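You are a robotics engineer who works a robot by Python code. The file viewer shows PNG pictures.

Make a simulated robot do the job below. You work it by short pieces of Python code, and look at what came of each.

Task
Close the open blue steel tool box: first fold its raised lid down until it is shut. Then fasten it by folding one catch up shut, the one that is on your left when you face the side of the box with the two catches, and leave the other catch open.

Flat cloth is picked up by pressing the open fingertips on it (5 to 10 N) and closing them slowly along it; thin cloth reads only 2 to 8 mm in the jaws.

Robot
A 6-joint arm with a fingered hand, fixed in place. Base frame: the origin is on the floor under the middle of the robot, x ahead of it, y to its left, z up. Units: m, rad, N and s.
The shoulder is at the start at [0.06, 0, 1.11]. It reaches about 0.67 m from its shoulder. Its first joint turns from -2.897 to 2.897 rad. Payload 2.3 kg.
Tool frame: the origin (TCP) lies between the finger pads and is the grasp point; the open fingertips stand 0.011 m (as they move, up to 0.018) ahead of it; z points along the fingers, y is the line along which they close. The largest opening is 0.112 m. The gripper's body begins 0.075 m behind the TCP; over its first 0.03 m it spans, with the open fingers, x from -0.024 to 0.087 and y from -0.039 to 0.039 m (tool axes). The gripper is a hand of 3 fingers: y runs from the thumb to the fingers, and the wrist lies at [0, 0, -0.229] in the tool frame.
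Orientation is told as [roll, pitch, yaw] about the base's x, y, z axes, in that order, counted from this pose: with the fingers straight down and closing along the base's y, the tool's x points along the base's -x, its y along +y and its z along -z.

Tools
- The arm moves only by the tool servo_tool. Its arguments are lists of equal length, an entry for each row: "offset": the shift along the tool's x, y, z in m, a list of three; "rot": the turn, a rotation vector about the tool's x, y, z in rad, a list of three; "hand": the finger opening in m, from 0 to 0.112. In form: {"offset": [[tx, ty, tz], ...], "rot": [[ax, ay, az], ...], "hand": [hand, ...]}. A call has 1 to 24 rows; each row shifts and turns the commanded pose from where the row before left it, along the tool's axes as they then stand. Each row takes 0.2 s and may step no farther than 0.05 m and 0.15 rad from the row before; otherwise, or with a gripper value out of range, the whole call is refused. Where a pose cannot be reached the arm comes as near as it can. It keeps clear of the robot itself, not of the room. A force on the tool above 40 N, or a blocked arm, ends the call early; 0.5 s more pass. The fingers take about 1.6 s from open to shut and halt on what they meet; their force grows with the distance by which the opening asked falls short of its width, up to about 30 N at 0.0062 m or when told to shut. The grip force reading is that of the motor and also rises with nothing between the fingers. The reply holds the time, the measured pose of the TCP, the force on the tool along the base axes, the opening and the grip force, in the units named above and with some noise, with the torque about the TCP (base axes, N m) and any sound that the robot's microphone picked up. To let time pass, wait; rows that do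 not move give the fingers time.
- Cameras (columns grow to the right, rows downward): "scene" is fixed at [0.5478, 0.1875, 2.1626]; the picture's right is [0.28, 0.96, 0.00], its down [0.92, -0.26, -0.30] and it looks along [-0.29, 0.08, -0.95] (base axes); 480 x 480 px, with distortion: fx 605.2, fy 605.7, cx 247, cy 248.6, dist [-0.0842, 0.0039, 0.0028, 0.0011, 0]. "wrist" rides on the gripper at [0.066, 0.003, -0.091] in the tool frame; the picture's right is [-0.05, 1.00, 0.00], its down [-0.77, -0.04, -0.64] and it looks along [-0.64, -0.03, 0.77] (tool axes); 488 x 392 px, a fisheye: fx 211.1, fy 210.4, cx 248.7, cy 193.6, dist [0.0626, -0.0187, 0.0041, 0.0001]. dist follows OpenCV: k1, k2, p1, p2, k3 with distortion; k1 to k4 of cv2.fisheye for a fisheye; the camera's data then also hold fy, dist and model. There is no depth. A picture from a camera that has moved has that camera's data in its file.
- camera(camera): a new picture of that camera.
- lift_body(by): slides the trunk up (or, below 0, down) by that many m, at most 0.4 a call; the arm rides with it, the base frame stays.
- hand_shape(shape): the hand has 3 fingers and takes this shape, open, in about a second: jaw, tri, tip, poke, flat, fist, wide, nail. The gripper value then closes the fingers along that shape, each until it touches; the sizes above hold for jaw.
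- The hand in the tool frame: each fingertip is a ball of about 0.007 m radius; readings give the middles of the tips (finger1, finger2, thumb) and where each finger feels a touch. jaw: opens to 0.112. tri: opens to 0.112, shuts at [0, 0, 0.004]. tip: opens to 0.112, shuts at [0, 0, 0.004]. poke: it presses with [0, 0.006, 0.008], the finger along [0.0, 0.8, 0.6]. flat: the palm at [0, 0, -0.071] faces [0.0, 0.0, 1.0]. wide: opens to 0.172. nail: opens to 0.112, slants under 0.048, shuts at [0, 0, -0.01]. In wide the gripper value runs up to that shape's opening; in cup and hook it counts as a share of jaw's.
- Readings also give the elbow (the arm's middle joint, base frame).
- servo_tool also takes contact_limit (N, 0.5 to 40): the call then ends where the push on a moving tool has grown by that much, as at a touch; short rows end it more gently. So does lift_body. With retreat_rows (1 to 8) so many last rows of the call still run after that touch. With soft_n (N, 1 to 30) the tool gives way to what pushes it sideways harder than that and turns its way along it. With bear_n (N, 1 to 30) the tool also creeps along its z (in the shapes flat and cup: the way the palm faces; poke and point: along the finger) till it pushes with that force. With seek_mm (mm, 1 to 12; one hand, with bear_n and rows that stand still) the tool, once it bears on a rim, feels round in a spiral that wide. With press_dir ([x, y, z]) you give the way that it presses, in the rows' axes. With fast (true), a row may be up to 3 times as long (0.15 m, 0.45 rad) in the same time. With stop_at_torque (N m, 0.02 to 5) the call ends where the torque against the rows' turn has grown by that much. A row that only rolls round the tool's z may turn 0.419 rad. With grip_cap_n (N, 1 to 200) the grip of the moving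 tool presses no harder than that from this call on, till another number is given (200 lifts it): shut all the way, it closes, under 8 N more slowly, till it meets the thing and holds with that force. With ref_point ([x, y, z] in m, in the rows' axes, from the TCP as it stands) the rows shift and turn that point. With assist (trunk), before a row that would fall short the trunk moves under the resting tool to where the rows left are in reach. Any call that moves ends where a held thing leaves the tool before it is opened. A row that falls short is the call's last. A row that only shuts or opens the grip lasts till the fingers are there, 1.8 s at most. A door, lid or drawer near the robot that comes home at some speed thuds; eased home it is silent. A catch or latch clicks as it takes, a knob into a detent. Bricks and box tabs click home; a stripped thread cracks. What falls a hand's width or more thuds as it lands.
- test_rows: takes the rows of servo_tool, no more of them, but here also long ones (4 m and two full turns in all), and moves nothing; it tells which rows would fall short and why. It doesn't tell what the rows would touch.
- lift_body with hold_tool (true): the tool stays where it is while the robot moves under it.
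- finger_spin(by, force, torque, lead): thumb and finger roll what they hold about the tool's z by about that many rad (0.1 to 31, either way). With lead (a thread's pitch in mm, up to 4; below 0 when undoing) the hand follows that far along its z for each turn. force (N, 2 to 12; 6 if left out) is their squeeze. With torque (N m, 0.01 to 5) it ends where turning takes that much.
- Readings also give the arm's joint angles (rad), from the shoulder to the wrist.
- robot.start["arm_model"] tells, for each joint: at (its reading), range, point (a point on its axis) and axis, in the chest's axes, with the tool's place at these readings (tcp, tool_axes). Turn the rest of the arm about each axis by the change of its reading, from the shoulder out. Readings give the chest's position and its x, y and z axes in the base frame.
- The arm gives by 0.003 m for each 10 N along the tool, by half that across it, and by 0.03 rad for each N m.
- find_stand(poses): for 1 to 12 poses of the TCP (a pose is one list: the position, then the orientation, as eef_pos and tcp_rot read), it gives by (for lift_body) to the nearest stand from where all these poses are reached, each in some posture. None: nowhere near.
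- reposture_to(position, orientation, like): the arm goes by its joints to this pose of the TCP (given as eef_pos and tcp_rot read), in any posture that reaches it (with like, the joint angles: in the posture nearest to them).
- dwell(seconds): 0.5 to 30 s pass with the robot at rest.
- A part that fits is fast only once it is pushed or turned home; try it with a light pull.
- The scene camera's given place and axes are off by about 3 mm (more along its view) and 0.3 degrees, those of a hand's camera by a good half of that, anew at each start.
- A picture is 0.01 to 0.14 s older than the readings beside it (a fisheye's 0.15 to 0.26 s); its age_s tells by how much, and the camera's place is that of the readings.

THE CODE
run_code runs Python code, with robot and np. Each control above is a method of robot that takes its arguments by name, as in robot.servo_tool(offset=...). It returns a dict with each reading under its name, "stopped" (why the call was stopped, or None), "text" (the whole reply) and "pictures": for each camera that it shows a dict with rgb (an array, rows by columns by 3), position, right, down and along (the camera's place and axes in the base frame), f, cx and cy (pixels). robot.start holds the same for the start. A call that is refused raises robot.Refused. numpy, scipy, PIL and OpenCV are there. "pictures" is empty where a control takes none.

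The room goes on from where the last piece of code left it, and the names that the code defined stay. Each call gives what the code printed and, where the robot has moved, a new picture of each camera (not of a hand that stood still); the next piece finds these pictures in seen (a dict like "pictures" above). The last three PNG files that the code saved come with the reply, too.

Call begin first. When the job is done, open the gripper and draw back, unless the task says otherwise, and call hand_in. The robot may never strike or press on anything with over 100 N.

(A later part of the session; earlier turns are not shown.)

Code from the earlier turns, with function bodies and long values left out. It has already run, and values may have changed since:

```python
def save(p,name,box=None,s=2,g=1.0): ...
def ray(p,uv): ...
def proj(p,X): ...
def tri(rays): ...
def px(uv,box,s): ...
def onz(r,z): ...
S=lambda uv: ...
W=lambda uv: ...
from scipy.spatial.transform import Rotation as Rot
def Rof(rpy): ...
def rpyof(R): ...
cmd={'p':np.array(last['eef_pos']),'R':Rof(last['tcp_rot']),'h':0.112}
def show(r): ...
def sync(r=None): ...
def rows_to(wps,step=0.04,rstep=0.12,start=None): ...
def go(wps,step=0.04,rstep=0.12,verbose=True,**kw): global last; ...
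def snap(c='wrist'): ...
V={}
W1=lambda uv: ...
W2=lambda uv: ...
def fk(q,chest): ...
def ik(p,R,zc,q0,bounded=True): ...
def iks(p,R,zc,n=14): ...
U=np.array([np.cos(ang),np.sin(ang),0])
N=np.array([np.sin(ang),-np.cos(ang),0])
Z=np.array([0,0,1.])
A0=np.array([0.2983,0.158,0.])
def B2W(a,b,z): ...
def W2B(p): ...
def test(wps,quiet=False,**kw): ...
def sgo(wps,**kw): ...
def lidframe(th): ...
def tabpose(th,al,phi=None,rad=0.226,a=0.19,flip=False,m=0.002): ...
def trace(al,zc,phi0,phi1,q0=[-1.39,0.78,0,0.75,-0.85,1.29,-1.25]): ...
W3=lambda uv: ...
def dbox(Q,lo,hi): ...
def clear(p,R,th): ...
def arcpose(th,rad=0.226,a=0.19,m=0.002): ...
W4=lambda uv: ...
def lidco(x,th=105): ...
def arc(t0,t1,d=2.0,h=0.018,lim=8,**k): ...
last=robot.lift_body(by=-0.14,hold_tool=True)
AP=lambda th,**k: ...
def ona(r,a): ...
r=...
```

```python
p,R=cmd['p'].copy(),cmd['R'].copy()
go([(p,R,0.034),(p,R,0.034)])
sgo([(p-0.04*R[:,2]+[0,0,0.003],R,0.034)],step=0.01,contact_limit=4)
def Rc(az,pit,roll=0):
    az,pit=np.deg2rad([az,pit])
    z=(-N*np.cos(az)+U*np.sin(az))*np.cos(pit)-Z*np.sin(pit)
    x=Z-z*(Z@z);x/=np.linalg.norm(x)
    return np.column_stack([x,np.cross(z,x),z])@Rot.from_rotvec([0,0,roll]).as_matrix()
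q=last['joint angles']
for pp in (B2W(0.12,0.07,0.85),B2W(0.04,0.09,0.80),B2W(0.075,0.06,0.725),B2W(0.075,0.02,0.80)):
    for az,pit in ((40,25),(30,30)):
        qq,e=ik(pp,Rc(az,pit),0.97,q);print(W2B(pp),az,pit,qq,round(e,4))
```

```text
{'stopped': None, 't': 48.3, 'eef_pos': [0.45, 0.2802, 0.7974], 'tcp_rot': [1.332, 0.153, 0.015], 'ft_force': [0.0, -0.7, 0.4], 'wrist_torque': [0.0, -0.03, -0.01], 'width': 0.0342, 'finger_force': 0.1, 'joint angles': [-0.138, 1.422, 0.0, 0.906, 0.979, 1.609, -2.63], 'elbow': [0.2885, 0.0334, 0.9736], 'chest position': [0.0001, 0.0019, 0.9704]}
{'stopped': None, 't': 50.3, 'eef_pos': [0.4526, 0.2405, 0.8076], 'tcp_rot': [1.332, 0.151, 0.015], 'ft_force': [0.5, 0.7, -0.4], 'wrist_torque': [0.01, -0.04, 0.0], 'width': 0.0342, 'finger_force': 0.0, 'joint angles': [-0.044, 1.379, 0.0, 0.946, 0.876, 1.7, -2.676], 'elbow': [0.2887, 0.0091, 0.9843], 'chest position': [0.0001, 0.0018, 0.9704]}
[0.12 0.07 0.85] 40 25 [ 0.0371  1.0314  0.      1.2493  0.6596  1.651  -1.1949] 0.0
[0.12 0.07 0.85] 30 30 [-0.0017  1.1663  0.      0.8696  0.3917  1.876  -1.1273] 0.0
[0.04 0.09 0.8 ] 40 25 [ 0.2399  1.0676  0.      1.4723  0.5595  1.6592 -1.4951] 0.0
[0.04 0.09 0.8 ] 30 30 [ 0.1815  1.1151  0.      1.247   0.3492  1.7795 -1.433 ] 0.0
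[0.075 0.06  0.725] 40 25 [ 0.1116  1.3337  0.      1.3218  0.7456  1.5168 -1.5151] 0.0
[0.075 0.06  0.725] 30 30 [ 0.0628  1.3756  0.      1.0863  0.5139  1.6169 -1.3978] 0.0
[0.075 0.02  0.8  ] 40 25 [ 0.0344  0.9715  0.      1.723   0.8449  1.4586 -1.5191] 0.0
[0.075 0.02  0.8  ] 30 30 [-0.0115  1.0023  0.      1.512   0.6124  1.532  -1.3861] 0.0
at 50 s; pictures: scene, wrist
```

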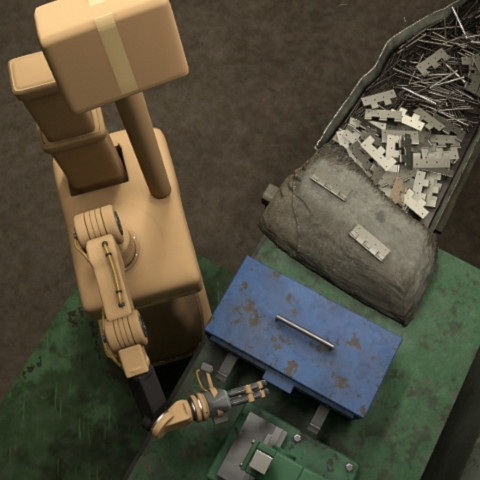

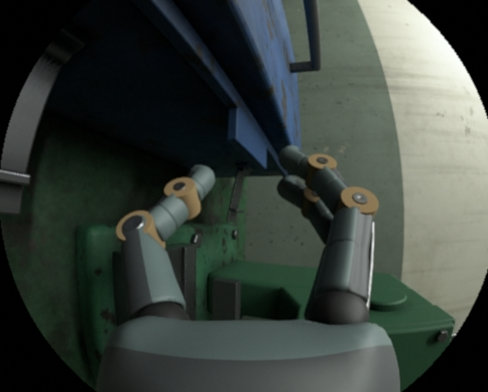

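```python
Rw=Rc(35,28)
sgo([(B2W(0.15,0.055,0.85),cmd['R'],0.034),(B2W(0.08,0.07,0.84),Rw,0.034),(B2W(0.06,0.09,0.80),Rw,0.034)],step=0.02,rstep=0.1)
robot.dwell(seconds=0.5)
V[10]=snap();save(V[10],'a.png',None,3,0.55)
sgo([(B2W(0.0,0.06,0.76),Rc(55,22),0.034)],step=0.02,rstep=0.1)
robot.dwell(seconds=0.5)
V[11]=snap();save(V[11],'b.png',None,3,0.55)
```

```text
{'stopped': None, 't': 54.6, 'eef_pos': [0.4045, 0.1379, 0.8018], 'tcp_rot': [0.006, 1.088, -1.391], 'ft_force': [-0.2, -0.8, -0.7], 'wrist_torque': [0.0, 0.03, 0.01], 'width': 0.0342, 'finger_force': 0.0, 'joint angles': [0.164, 1.119, 0.0, 1.279, 0.485, 1.712, -1.396], 'elbow': [0.2793, -0.0367, 1.0455], 'chest position': [-0.0004, 0.0009, 0.9697]}
{'stopped': None, 't': 56.5, 'eef_pos': [0.3403, 0.114, 0.7595], 'tcp_rot': [0.002, 1.187, -1.742], 'ft_force': [-0.1, -0.1, 0.0], 'wrist_torque': [-0.03, -0.02, -0.03], 'width': 0.0342, 'finger_force': 0.0, 'joint angles': [0.368, 1.073, 0.0, 1.986, 0.935, 1.426, -1.894], 'elbow': [0.2646, -0.0766, 1.0528], 'chest position': [-0.0007, 0.0008, 0.9697]}
at 57 s; pictures: scene, wrist, a.png, b.png
```

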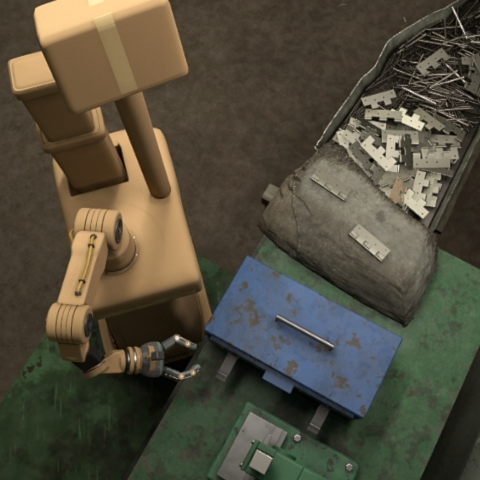

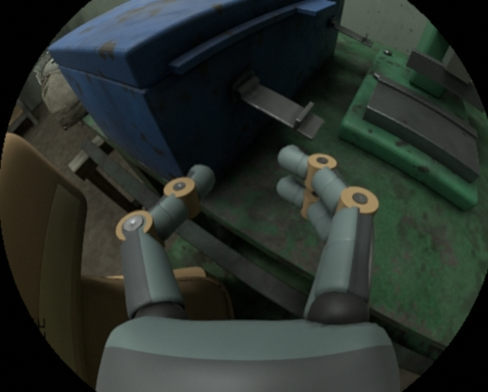

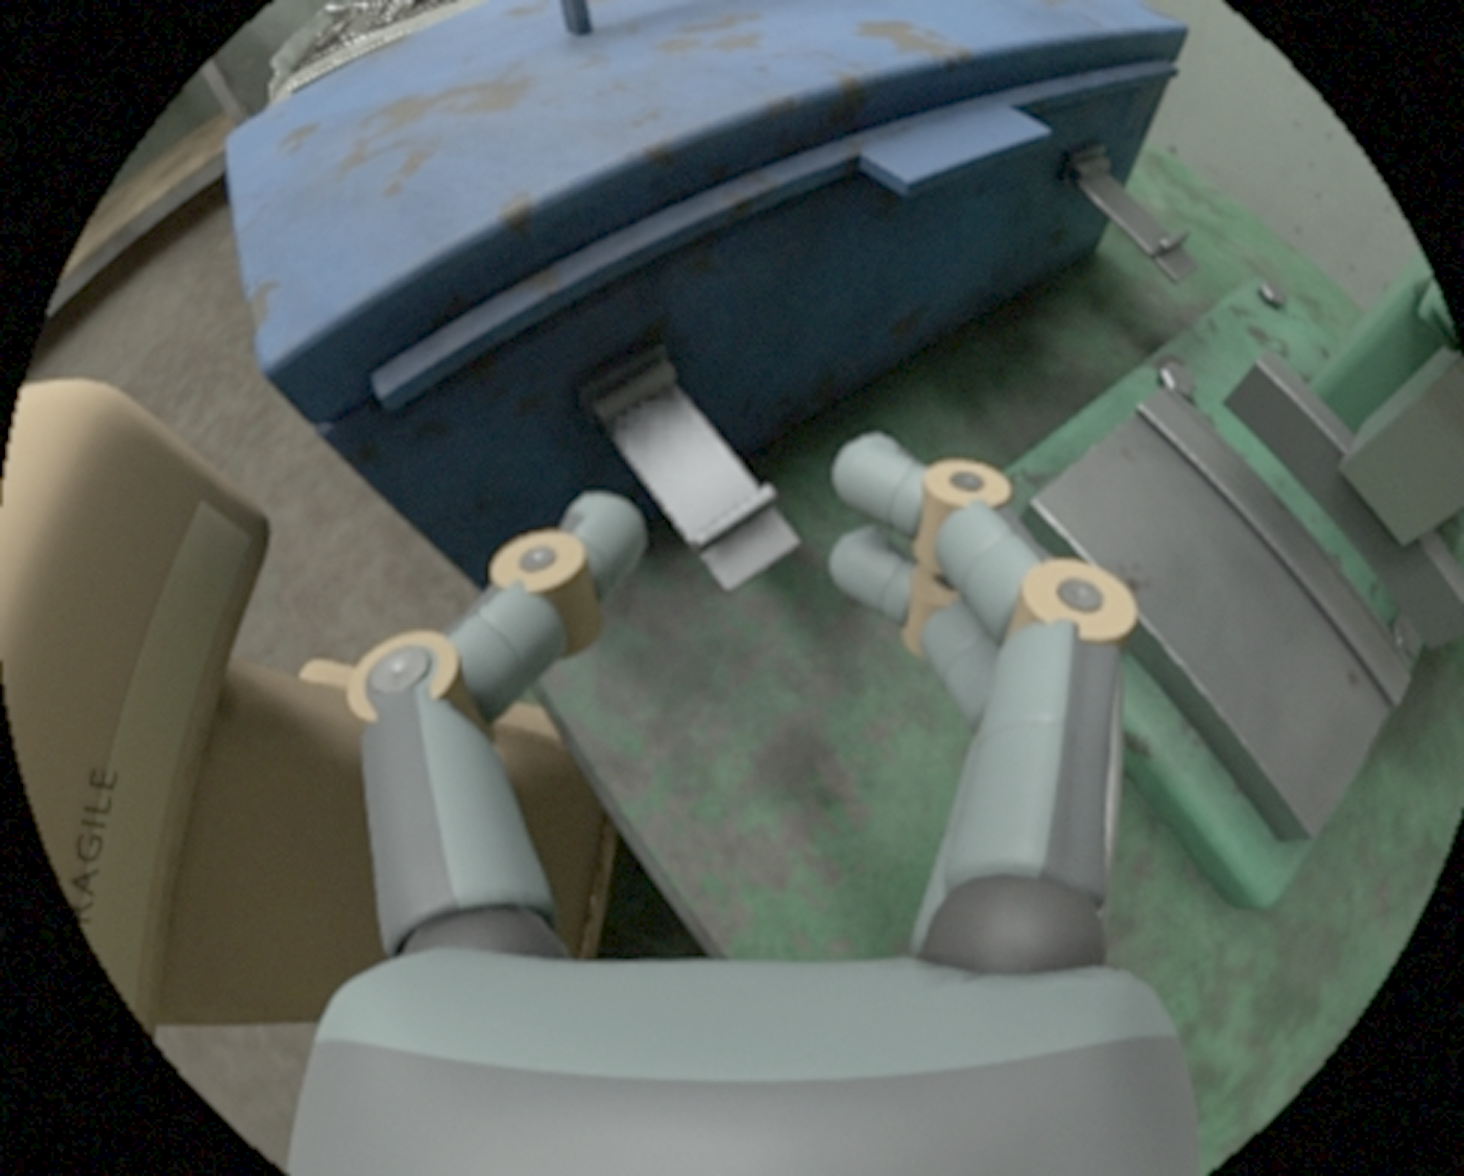

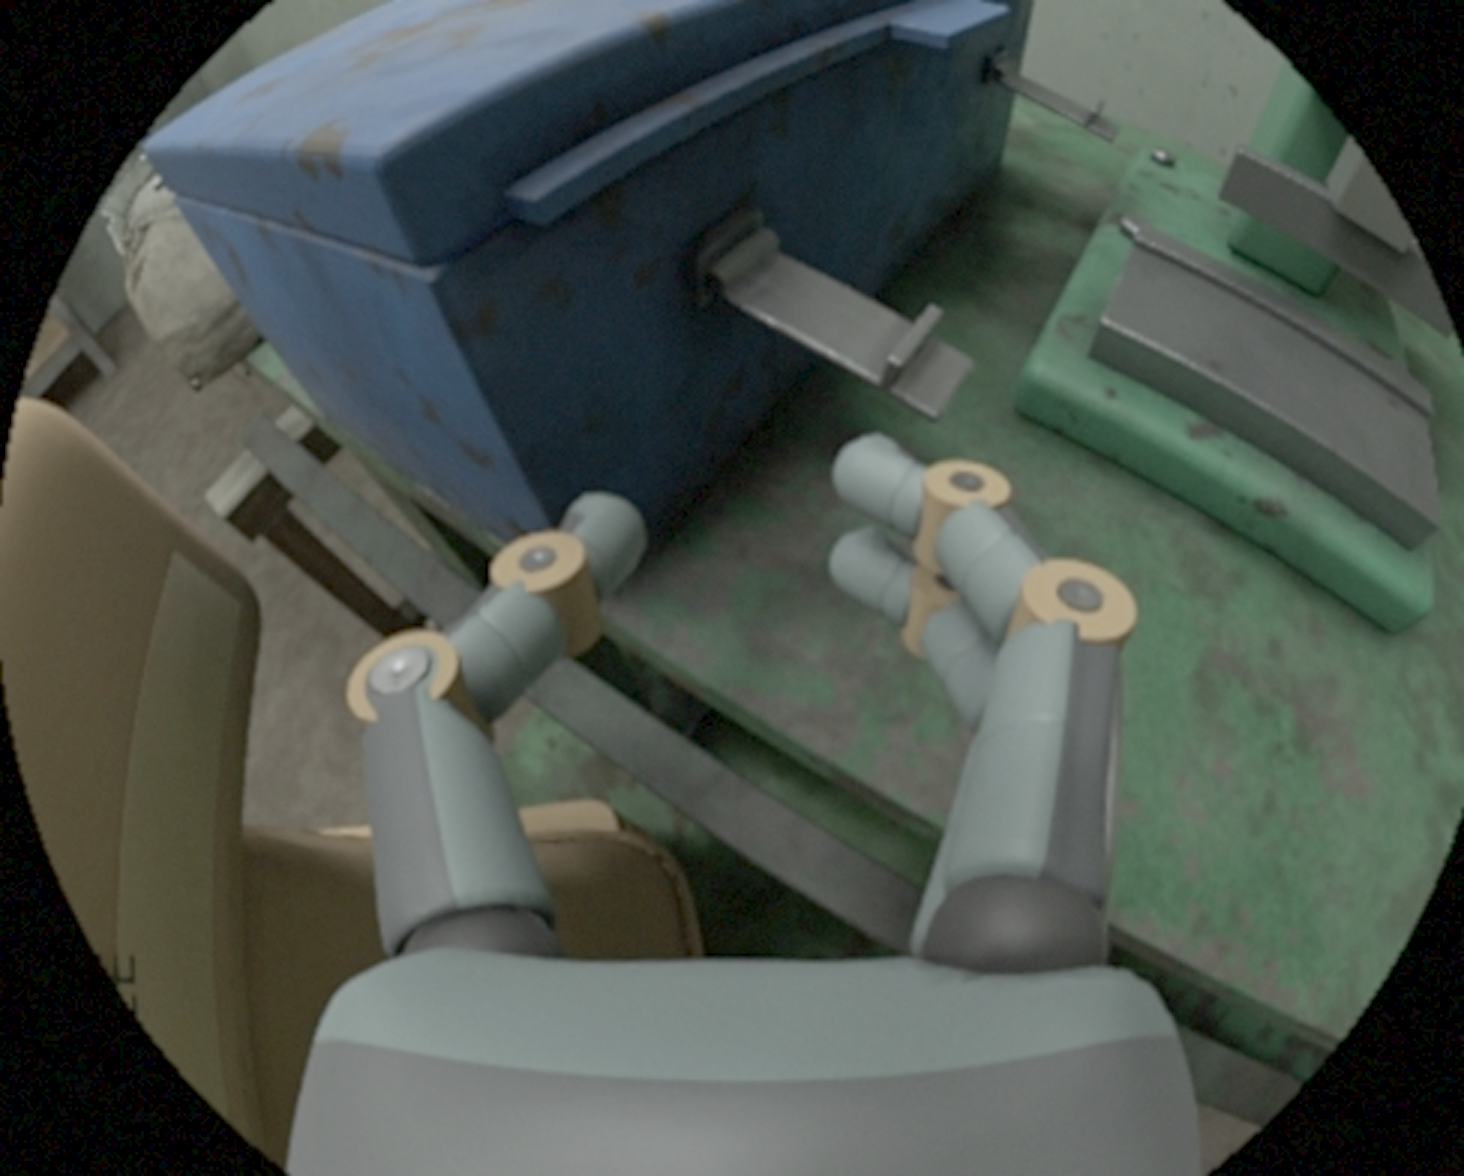

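```python
Wa=lambda uv: ray(V[10],px(uv,(0,0),3));Wb=lambda uv: ray(V[11],px(uv,(0,0),3))
for k,(a,b) in {'tip near':((727,589),(936,415)),'tip far':((799,541),(972,362)),'hook near top':((697,543),(893,361)),'hook far top':((772,488),(938,309)),'hinge near':((602,413),(720,279)),'hinge far':((668,374),(771,240)),
 'ledge near top out':((385,396),(528,205)),'ledge near top in':((372,377),(508,192)),'rim A':((324,430),(432,277)),'lid top A':((268,370),(382,163)),'tab':((908,183),(948,35)),'press corner':((1008,470),(1022,385))}.items():
    x,e=tri([Wa(a),Wb(b)]);print(k,W2B(x),e)
```

```text
tip near [0.0631 0.0707 0.745 ] [0.0003, 0.0003]
tip far [0.0877 0.0708 0.7443] [0.0004, 0.0004]
hook near top [0.0627 0.0584 0.7555] [0.0011, 0.0011]
hook far top [0.0879 0.0583 0.7561] [0.0002, 0.0002]
hinge near [0.0636 0.0085 0.7597] [0.0008, 0.0008]
hinge far [0.0867 0.0089 0.7597] [0.0005, 0.0005]
ledge near top out [0.0169 0.0048 0.8042] [0.0009, 0.0009]
ledge near top in [ 0.0166 -0.      0.8067] [0.0004, 0.0004]
rim A [-0.0016 -0.0039  0.799 ] [0.0005, 0.0005]
lid top A [-0.0016 -0.0038  0.8224] [0.0002, 0.0002]
tab [0.1594 0.0261 0.8063] [0.0007, 0.0007]
press corner [0.2462 0.0668 0.6175] [0.007, 0.007]
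at 57 s; pictures: none, as the robot has not moved
```

```python
CB,CZ=0.008,0.7585
def CP(psi,extra=0.0):
    t=np.deg2rad(psi)
    er=np.cos(t)*N+np.sin(t)*Z;et=-np.sin(t)*N+np.cos(t)*Z
    rho=np.interp(psi,[-30,0,35,90],[0.058,0.057,0.052,0.052])
    R=Rc(np.interp(psi,[-30,0,70],[35,35,23]),np.interp(psi,[-30,0,70],[20,20,24]))
    c=B2W(0.081,CB,CZ)+rho*er-(0.009-extra)*et
    return c-R@np.array([0.01,0.007,0.004]),R
p,R=CP(-24);print(W2B(p))
sgo([(cmd['p'],cmd['R'],0.0),(B2W(0.02,0.09,0.755),R,0.0),(B2W(0.06,0.10,0.73),R,0.0)],step=0.02,rstep=0.1)
print(last['fingertips'])
sgo([(p+0.025*N,R,0.0),(p,R,0.0)],step=0.01,contact_limit=4)
robot.dwell(seconds=0.5)
V[12]=snap();save(V[12],'a.png',(120,50,400,280),4,0.55)
```

```text
[0.0711 0.059  0.7187]
{'stopped': None, 't': 60.3, 'eef_pos': [0.4111, 0.1317, 0.7291], 'tcp_rot': [0.002, 1.223, -1.392], 'ft_force': [0.0, -0.1, 0.2], 'wrist_torque': [0.0, 0.0, -0.01], 'width': 0.0, 'finger_force': 30.1, 'joint angles': [0.204, 1.585, 0.0, 0.78, 0.44, 1.916, -1.482], 'elbow': [0.2812, -0.0457, 0.9393], 'chest position': [-0.0005, 0.0009, 0.9697]}
[[0.0105, -0.0038, 0.0019], [-0.0101, -0.0031, 0.0027], [0.0, 0.0068, -0.0023]]
{'stopped': None, 't': 62.7, 'eef_pos': [0.3923, 0.1675, 0.7206], 'tcp_rot': [0.006, 1.22, -1.389], 'ft_force': [0.0, -0.6, -0.5], 'wrist_torque': [-0.03, -0.03, -0.03], 'width': 0.0, 'finger_force': 30.2, 'joint angles': [0.124, 1.494, 0.0, 1.065, 0.604, 1.728, -1.543], 'elbow': [0.2904, -0.027, 0.9578], 'chest position': [-0.0004, 0.001, 0.9697]}
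at 64 s; pictures: scene, wrist, a.png
```

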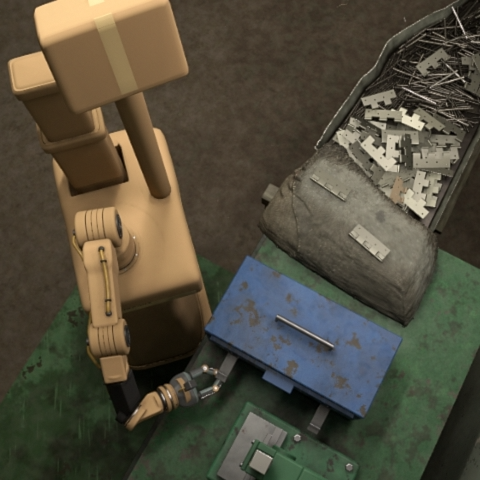

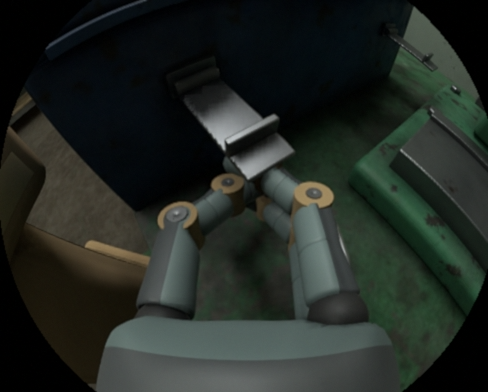

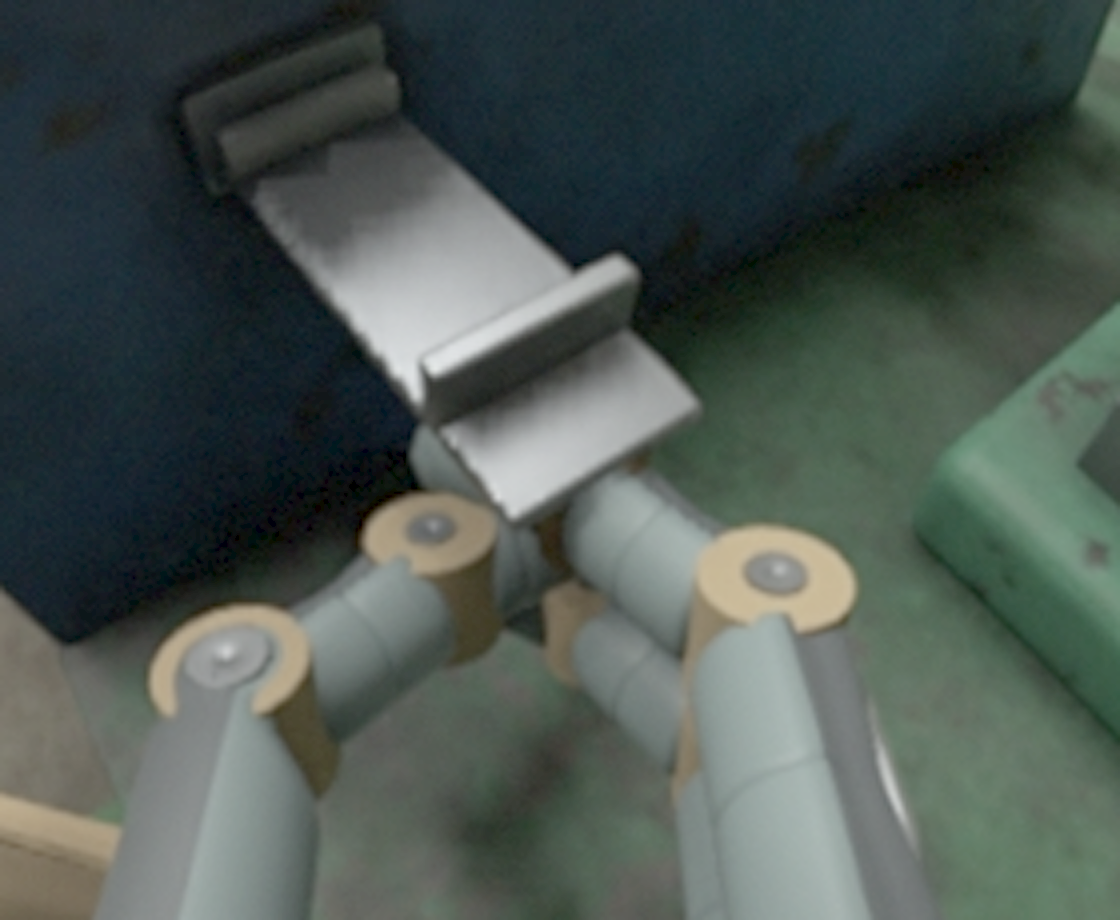

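```python
TIP=np.array([0.0105,-0.0035,0.002])
def CP(psi,extra=0.0):
    t=np.deg2rad(psi)
    er=np.cos(t)*N+np.sin(t)*Z;et=-np.sin(t)*N+np.cos(t)*Z
    rho=np.interp(psi,[-30,0,35,90],[0.054,0.054,0.051,0.051])
    R=Rc(np.interp(psi,[-30,0,70],[35,35,25]),np.interp(psi,[-30,0,70],[20,20,22]))
    c=B2W(0.0755,CB,CZ)+rho*er-(0.011-extra)*et
    return c-R@TIP,R
def carc(t0,t1,d=4,lim=8):
    n=int(np.ceil(abs(t1-t0)/d))
    wps=[(*CP(t),0.0) for t in np.linspace(t0,t1,n+1)[1:]]
    assert test(wps,True)
    r=go(wps,contact_limit=lim)
    print([l for l in r['text'].split('\n') if l.split(':')[0] not in ('t','eef_pos','tcp_rot','ft_force','wrist_torque','width','finger_force','shape','joint angles','elbow','chest position','chest axes')])
    r2=robot.dwell(seconds=0.6); F=np.array(r2['ft_force'])
    print('F(a,b,z)',F@U,F@N,F[2],'tip',W2B(np.array(r2['eef_pos'])+Rof(r2['tcp_rot'])@TIP))
    return r
r=carc(-24,5)
save(snap(),'a.png',(120,30,400,260),3,0.55)
if not r['stopped']:
    r=carc(5,35)
    save(snap(),'b.png',(120,30,400,260),3,0.55)
```

```text
{'stopped': None, 't': 67.7, 'eef_pos': [0.3995, 0.1605, 0.7405], 'tcp_rot': [-0.017, 1.22, -1.397], 'ft_force': [0.5, 0.0, -1.1], 'wrist_torque': [0.01, 0.02, -0.02], 'width': 0.0, 'finger_force': 29.8, 'joint angles': [0.133, 1.45, 0.0, 1.03, 0.546, 1.792, -1.499], 'elbow': [0.2893, -0.0284, 0.9672], 'chest position': [-0.0004, 0.001, 0.9697]}
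['fingertips: [[0.0105, -0.0038, 0.0019], [-0.0101, -0.0031, 0.0027], [0.0, 0.0068, -0.0023]]', "joints allow a turn about the tool's z of: [4.363, -1.396]", 'trunk travel left (down, up): [-0.325, 0.265]']
F(a,b,z) 1.058313702608852 1.345352038267435 -0.3 tip [0.0735 0.0634 0.7496]
{'stopped': None, 't': 71.6, 'eef_pos': [0.3965, 0.1683, 0.7713], 'tcp_rot': [0.003, 1.202, -1.307], 'ft_force': [0.0, -0.5, 0.2], 'wrist_torque': [0.01, 0.0, 0.02], 'width': 0.0, 'finger_force': 29.8, 'joint angles': [0.099, 1.353, 0.0, 1.059, 0.482, 1.843, -1.48], 'elbow': [0.2877, -0.0234, 0.9907], 'chest position': [-0.0004, 0.001, 0.9697]}
['fingertips: [[0.0105, -0.0038, 0.0019], [-0.0101, -0.0031, 0.0027], [0.0, 0.0068, -0.0023]]', "joints allow a turn about the tool's z of: [4.363, -1.396]", 'trunk travel left (down, up): [-0.325, 0.265]']
F(a,b,z) 0.3546635722714339 -0.6357780670199824 -0.9 tip [0.0766 0.0556 0.7805]
at 73 s; pictures: scene, wrist, a.png, b.png
```

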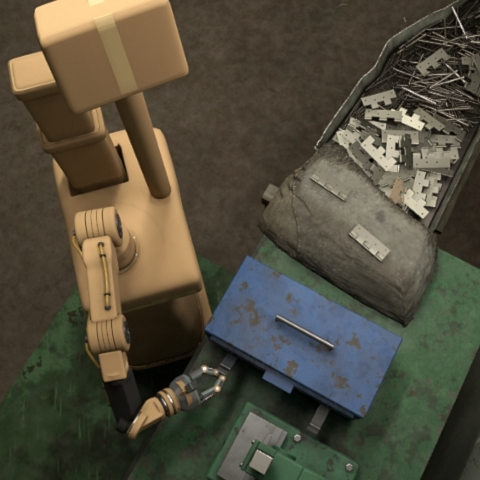

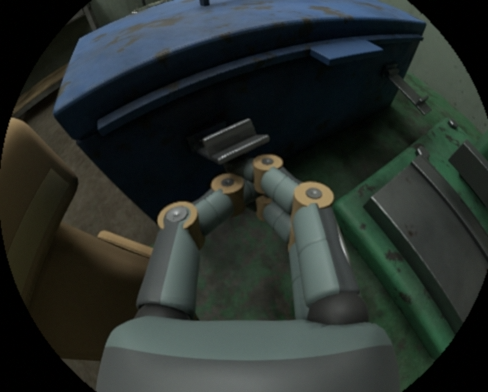

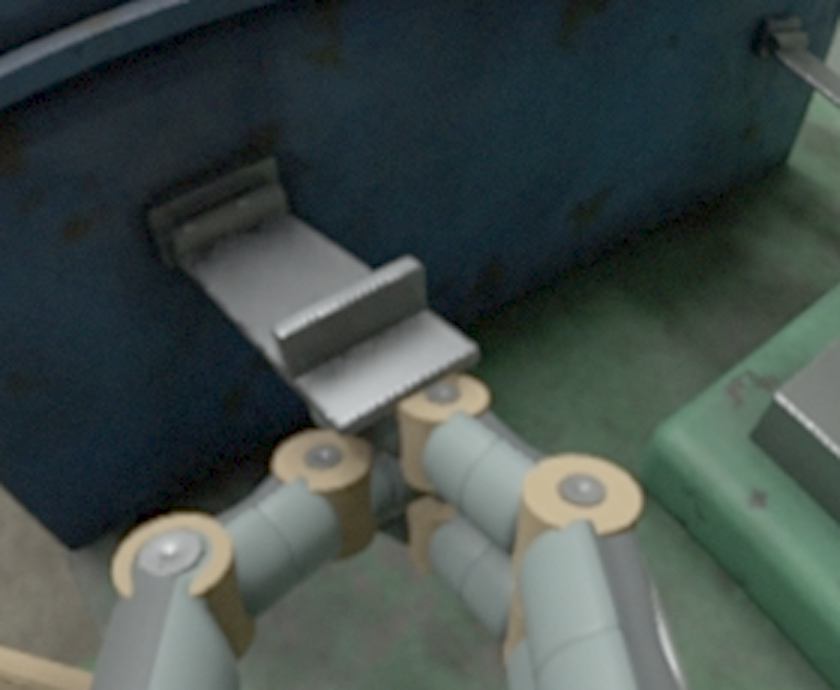

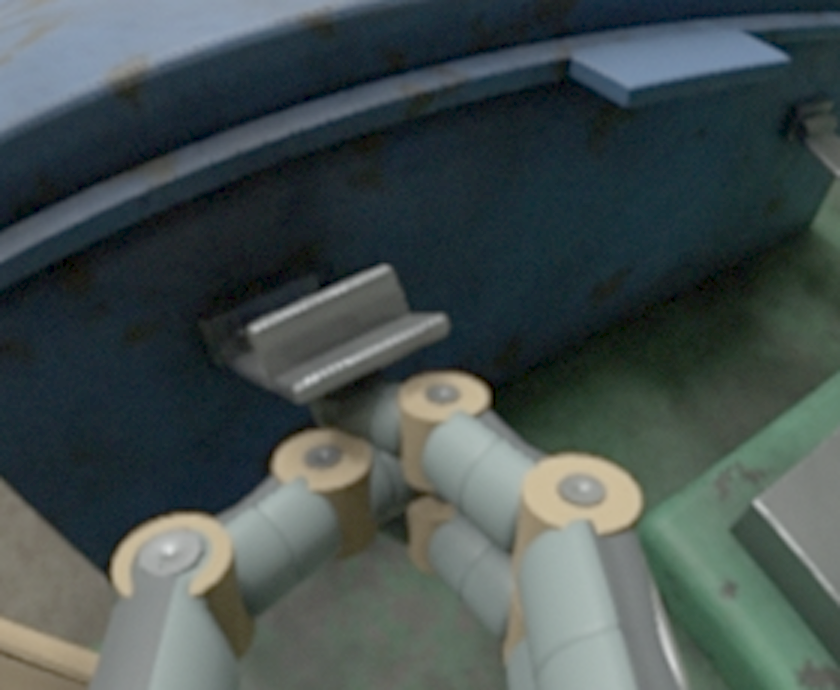

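```python
r=carc(35,60,d=5)
save(snap(),'a.png',(120,30,400,260),3,0.55)
if not r['stopped']:
    r=carc(60,76,d=4)
    save(snap(),'b.png',(120,30,400,260),3,0.55)
```

```text
{'stopped': None, 't': 76.0, 'eef_pos': [0.3862, 0.176, 0.7881], 'tcp_rot': [0.003, 1.191, -1.239], 'ft_force': [1.0, -0.4, -0.5], 'wrist_torque': [-0.04, 0.02, -0.01], 'width': 0.0, 'finger_force': 29.8, 'joint angles': [0.065, 1.297, 0.0, 1.073, 0.428, 1.888, -1.478], 'elbow': [0.2863, -0.0154, 1.0025], 'chest position': [-0.0005, 0.0011, 0.9697]}
['fingertips: [[0.0105, -0.0038, 0.0019], [-0.0101, -0.0031, 0.0027], [0.0, 0.0068, -0.0023]]', "joints allow a turn about the tool's z of: [4.363, -1.396]", 'trunk travel left (down, up): [-0.325, 0.265]']
F(a,b,z) -0.14166796754490577 0.1411743141357362 -0.1 tip [0.0741 0.0428 0.7968]
{'stopped': None, 't': 78.7, 'eef_pos': [0.379, 0.1867, 0.7947], 'tcp_rot': [-0.002, 1.185, -1.216], 'ft_force': [0.2, 0.1, -0.9], 'wrist_torque': [-0.02, 0.0, 0.04], 'width': 0.0, 'finger_force': 30.5, 'joint angles': [0.035, 1.246, 0.0, 1.141, 0.442, 1.866, -1.478], 'elbow': [0.286, -0.0073, 1.0191], 'chest position': [-0.0005, 0.0011, 0.9697]}
['fingertips: [[0.0105, -0.0038, 0.0019], [-0.0101, -0.0031, 0.0027], [0.0, 0.0068, -0.0023]]', "joints allow a turn about the tool's z of: [4.363, -1.396]", 'trunk travel left (down, up): [-0.325, 0.265]', 'heard: click']
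F(a,b,z) -0.07231494399996151 0.919114002109794 -0.2 tip [0.0766 0.0303 0.8036]
at 80 s; pictures: scene, wrist, a.png, b.png
```

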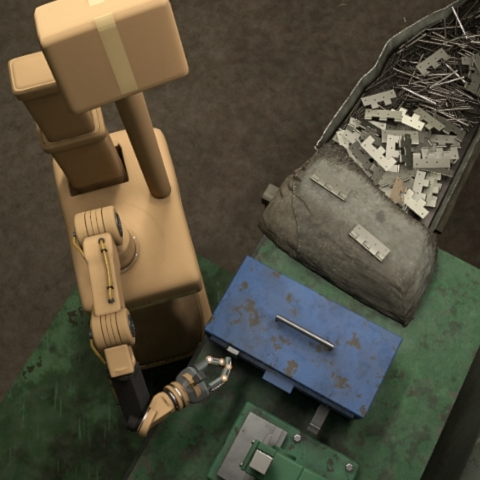

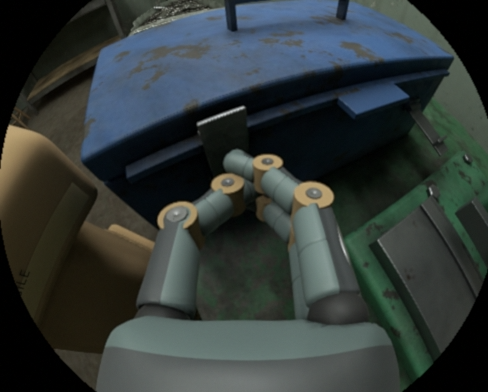

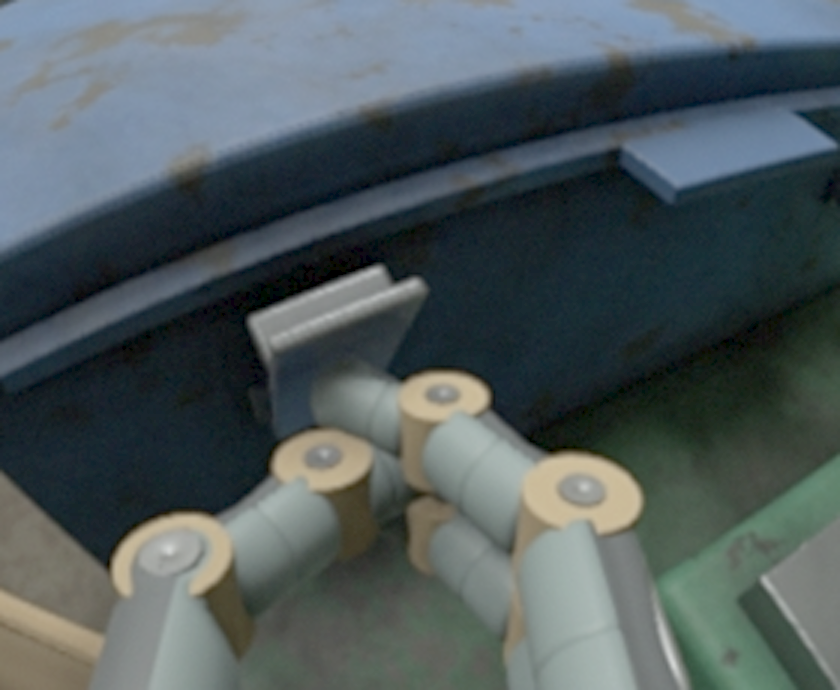

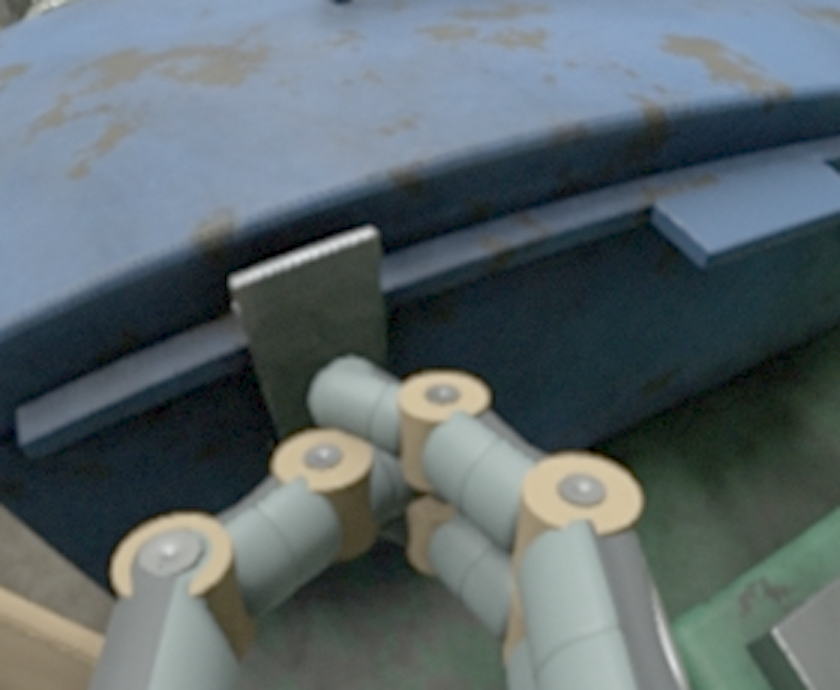

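```python
p,R=CP(88)
r=go([(p,R,0.0)],step=0.002,contact_limit=3)
if not r['stopped']:
    r=go([(cmd['p']-0.005*N,R,0.0)],step=0.001,contact_limit=3)
print(r['text'])
print('tip',W2B(np.array(r['eef_pos'])+Rof(r['tcp_rot'])@TIP))
save(snap(),'a.png',(120,30,400,260),3,0.55)
sgo([(cmd['p']+0.03*N,cmd['R'],0.0)],step=0.01)
sgo([(B2W(0.02,0.06,0.79),Rc(45,20),0.05),(B2W(0.0,0.05,0.77),Rc(55,15),0.05)],step=0.02,rstep=0.1)
robot.dwell(seconds=0.5)
V[13]=snap();save(V[13],'b.png',(60,0,460,260),3,0.55)
```

```text
{'stopped': "stopped in row 6: the force on the tool changed by as much as was asked; the commanded pose now lies on the row's line, as far along as the tool got", 't': 83.7, 'eef_pos': [0.3723, 0.1907, 0.8004], 'tcp_rot': [-0.002, 1.188, -1.229], 'ft_force': [1.2, -0.5, -0.3], 'wrist_torque': [0.03, 0.04, -0.06], 'width': 0.0, 'finger_force': 30.3, 'joint angles': [0.024, 1.194, 0.0, 1.237, 0.478, 1.819, -1.487], 'elbow': [0.2829, -0.0056, 1.0221], 'chest position': [-0.0003, 0.001, 0.9697]}
t: 83.7
eef_pos: [0.3723, 0.1907, 0.8004]
tcp_rot: [-0.002, 1.188, -1.229]
ft_force: [1.2, -0.5, -0.3]
wrist_torque: [0.03, 0.04, -0.06]
width: 0.0
finger_force: 30.3
shape: jaw
fingertips: [[0.0105, -0.0038, 0.0019], [-0.0101, -0.0031, 0.0027], [0.0, 0.0068, -0.0023]]
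joint angles: [0.024, 1.194, 0.0, 1.237, 0.478, 1.819, -1.487]
elbow: [0.2829, -0.0056, 1.0221]
joints allow a turn about the tool's z of: [4.363, -1.396]
trunk travel left (down, up): [-0.325, 0.265]
chest position: [-0.0003, 0.001, 0.9697]
chest axes: [[1.0, 0.0, -0.0001], [0.0, 1.0, -0.0011], [0.0001, 0.0011, 1.0]]
stopped in row 6: the force on the tool changed by as much as was asked; the commanded pose now lies on the row's line, as far along as the tool got
tip [0.0747 0.0226 0.8094]
{'stopped': None, 't': 85.4, 'eef_pos': [0.3932, 0.1702, 0.8005], 'tcp_rot': [-0.002, 1.186, -1.227], 'ft_force': [0.3, 0.2, 0.5], 'wrist_torque': [-0.04, 0.02, 0.0], 'width': 0.0, 'finger_force': 30.3, 'joint angles': [0.073, 1.297, 0.0, 0.997, 0.37, 1.962, -1.456], 'elbow': [0.2904, -0.0177, 1.0011], 'chest position': [-0.0004, 0.001, 0.9697]}
{'stopped': None, 't': 87.2, 'eef_pos': [0.3356, 0.1233, 0.7694], 'tcp_rot': [0.009, 1.311, -1.74], 'ft_force': [0.3, 0.2, 0.2], 'wrist_torque': [-0.02, -0.01, 0.04], 'width': 0.0494, 'finger_force': 0.0, 'joint angles': [0.38, 1.136, 0.0, 1.983, 0.901, 1.567, -2.011], 'elbow': [0.2651, -0.0844, 1.0381], 'chest position': [-0.0008, 0.0007, 0.9697]}
at 88 s; pictures: scene, wrist, a.png, b.png
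```

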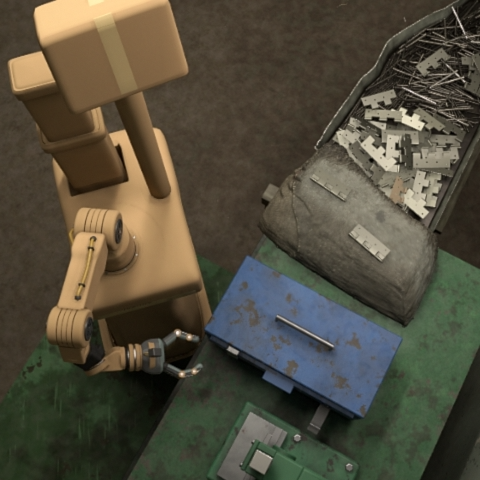

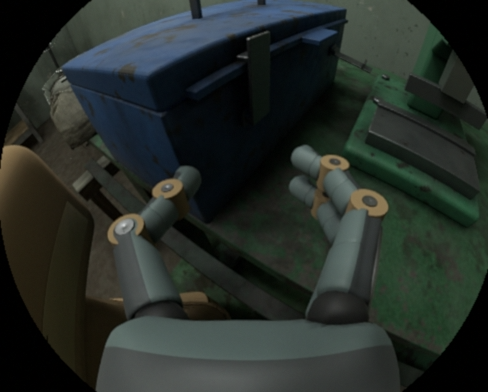

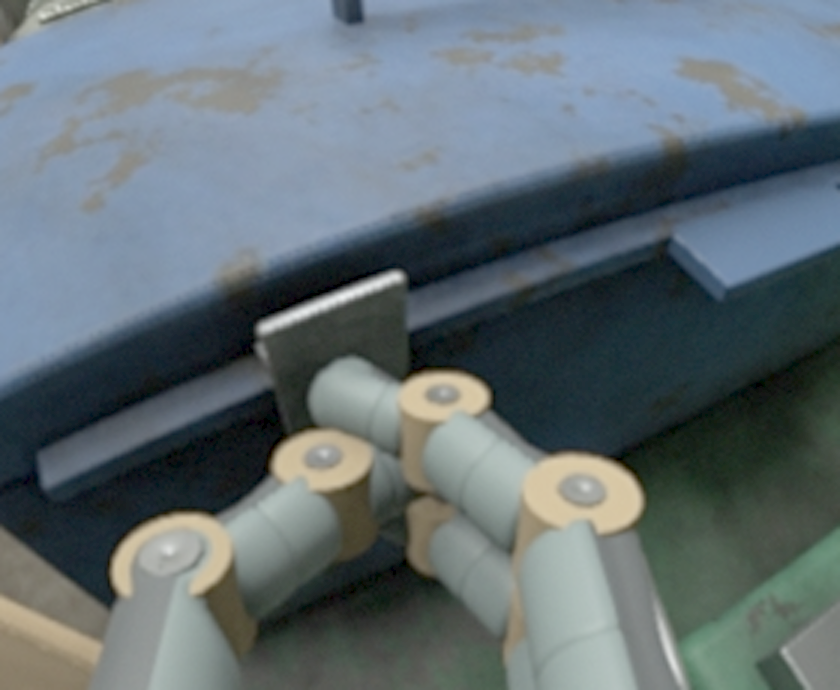

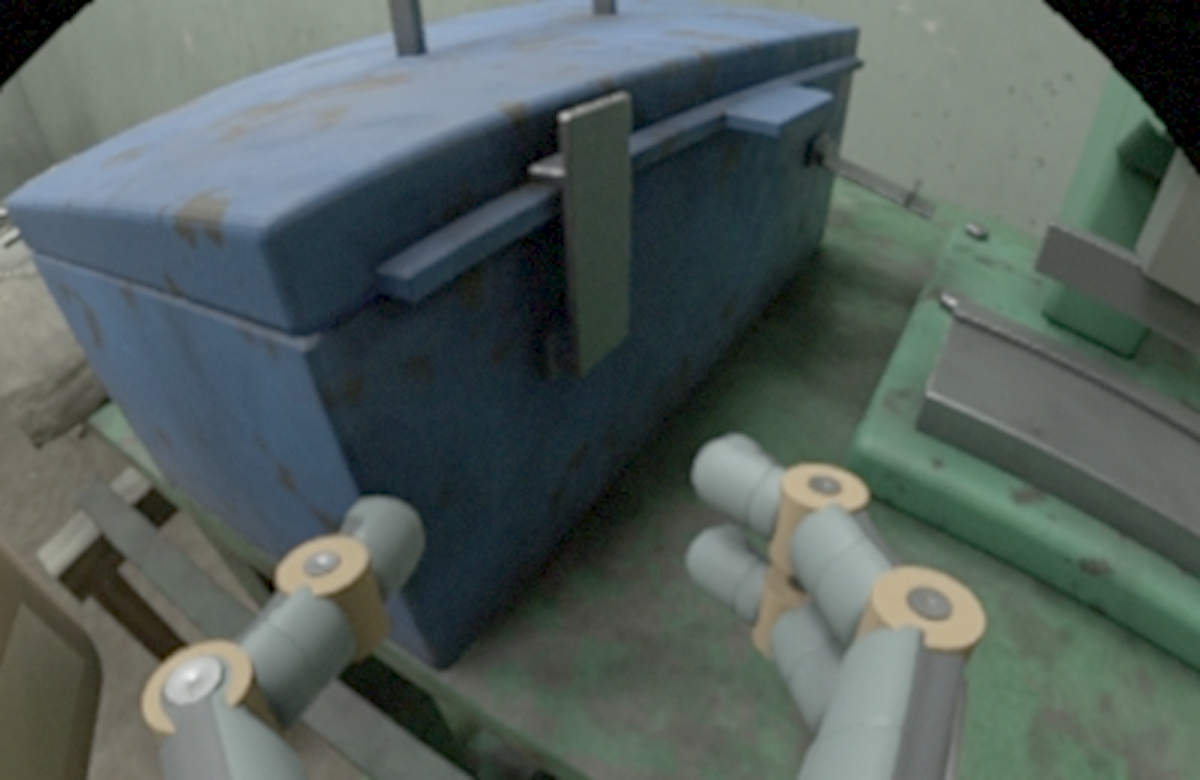

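```python
Wc=lambda uv: ray(V[13],px(uv,(60,0),3))
t_=W2B(ona(Wc((563,119)),0.063));b_=W2B(ona(Wc((582,374)),0.063));print(t_,b_,np.degrees(np.arctan2(t_[2]-b_[2],t_[1]-b_[1])))
print('rim A',W2B(ona(Wc((313,343)),-0.0016)))
sgo([(B2W(-0.01,0.09,0.82),Rc(45,25),0.05),(B2W(-0.01,0.11,0.93),Rc(40,35),0.112)],step=0.025,rstep=0.1)
last=robot.lift_body(by=0.10);sync();show(last)
robot.dwell(seconds=2)
save(snap('scene'),'a.png',(180,170,480,480),3,0.75)
save(snap(),'b.png',None,2,0.6)
```

```text
[0.063  0.0105 0.823 ] [0.063  0.0127 0.7549] 91.90835240243955
rim A [-0.0016 -0.0024  0.7988]
{'stopped': None, 't': 89.9, 'eef_pos': [0.3682, 0.0745, 0.9325], 'tcp_rot': [-0.004, 0.958, -1.483], 'ft_force': [0.5, -0.8, 0.5], 'wrist_torque': [-0.01, 0.0, 0.0], 'width': 0.1116, 'finger_force': 0.1, 'joint angles': [0.335, 0.567, 0.0, 1.546, 0.229, 1.902, -1.286], 'elbow': [0.1977, -0.0517, 1.1447], 'chest position': [-0.0007, 0.0008, 0.9697]}
{'stopped': None, 't': 91.6, 'eef_pos': [0.3672, 0.0741, 1.031], 'tcp_rot': [-0.005, 0.962, -1.483], 'ft_force': [0.7, -0.1, -0.6], 'wrist_torque': [-0.04, -0.02, -0.01], 'width': 0.1116, 'finger_force': 0.0, 'joint angles': [0.337, 0.571, 0.0, 1.545, 0.229, 1.904, -1.29], 'elbow': [0.2021, -0.0499, 1.2468], 'chest position': [0.0002, 0.0009, 1.0704]}
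at 94 s; pictures: scene, wrist, a.png, b.png
```

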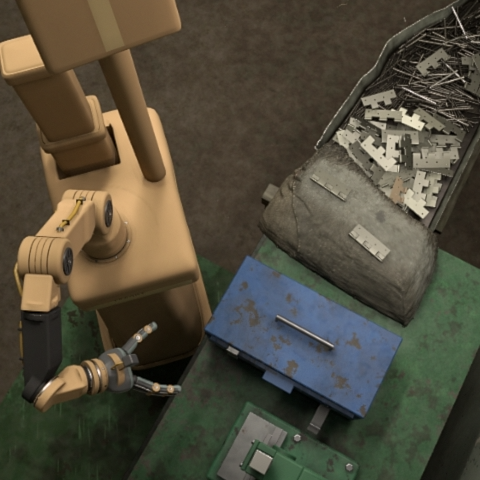

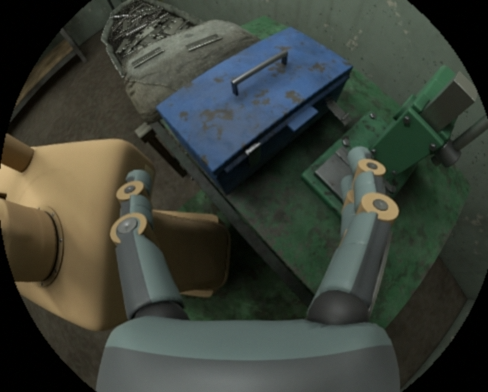

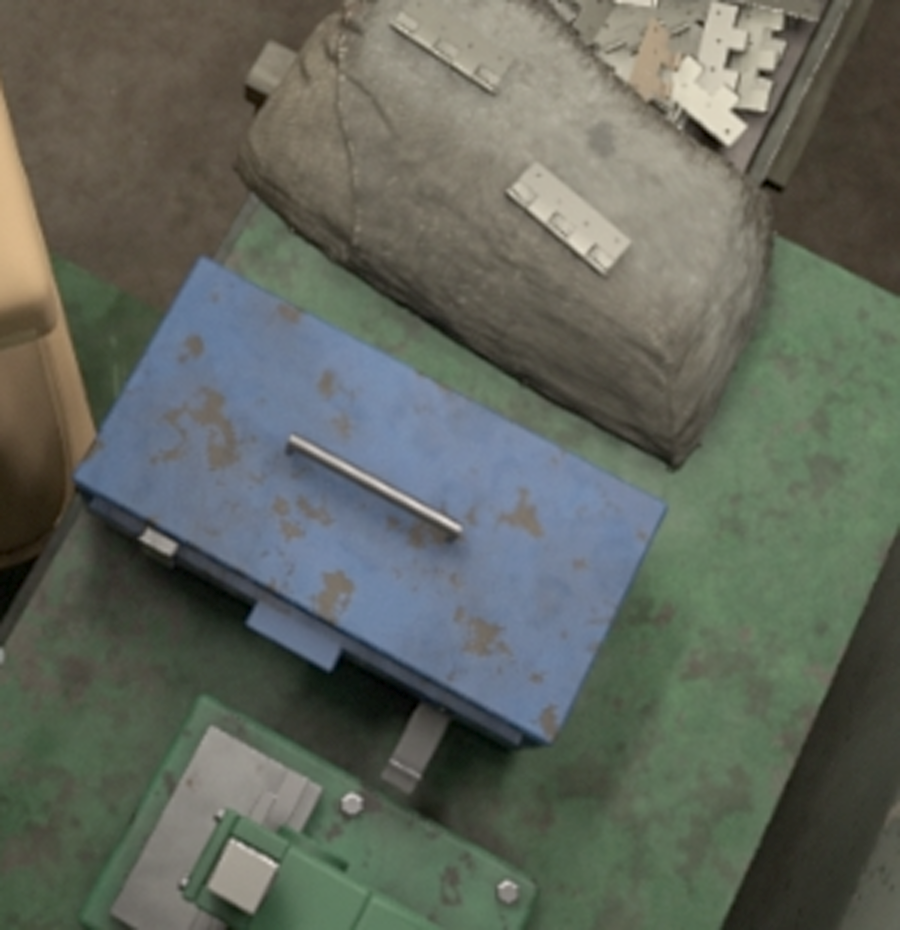

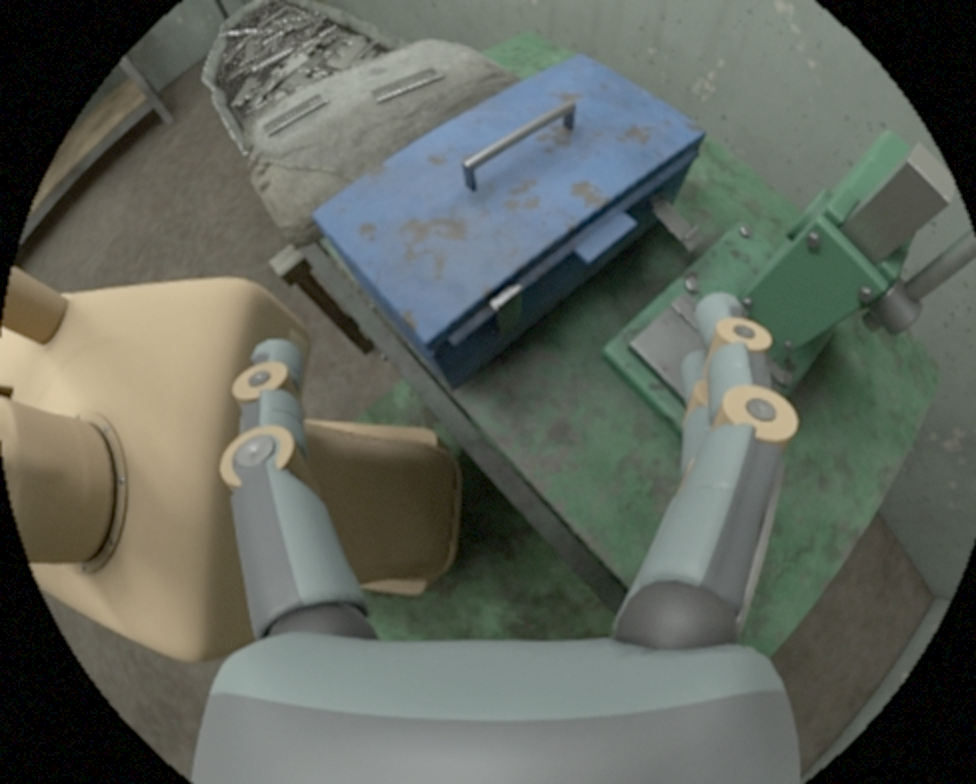

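Request:
hand_in()

```text
Handed in.
```

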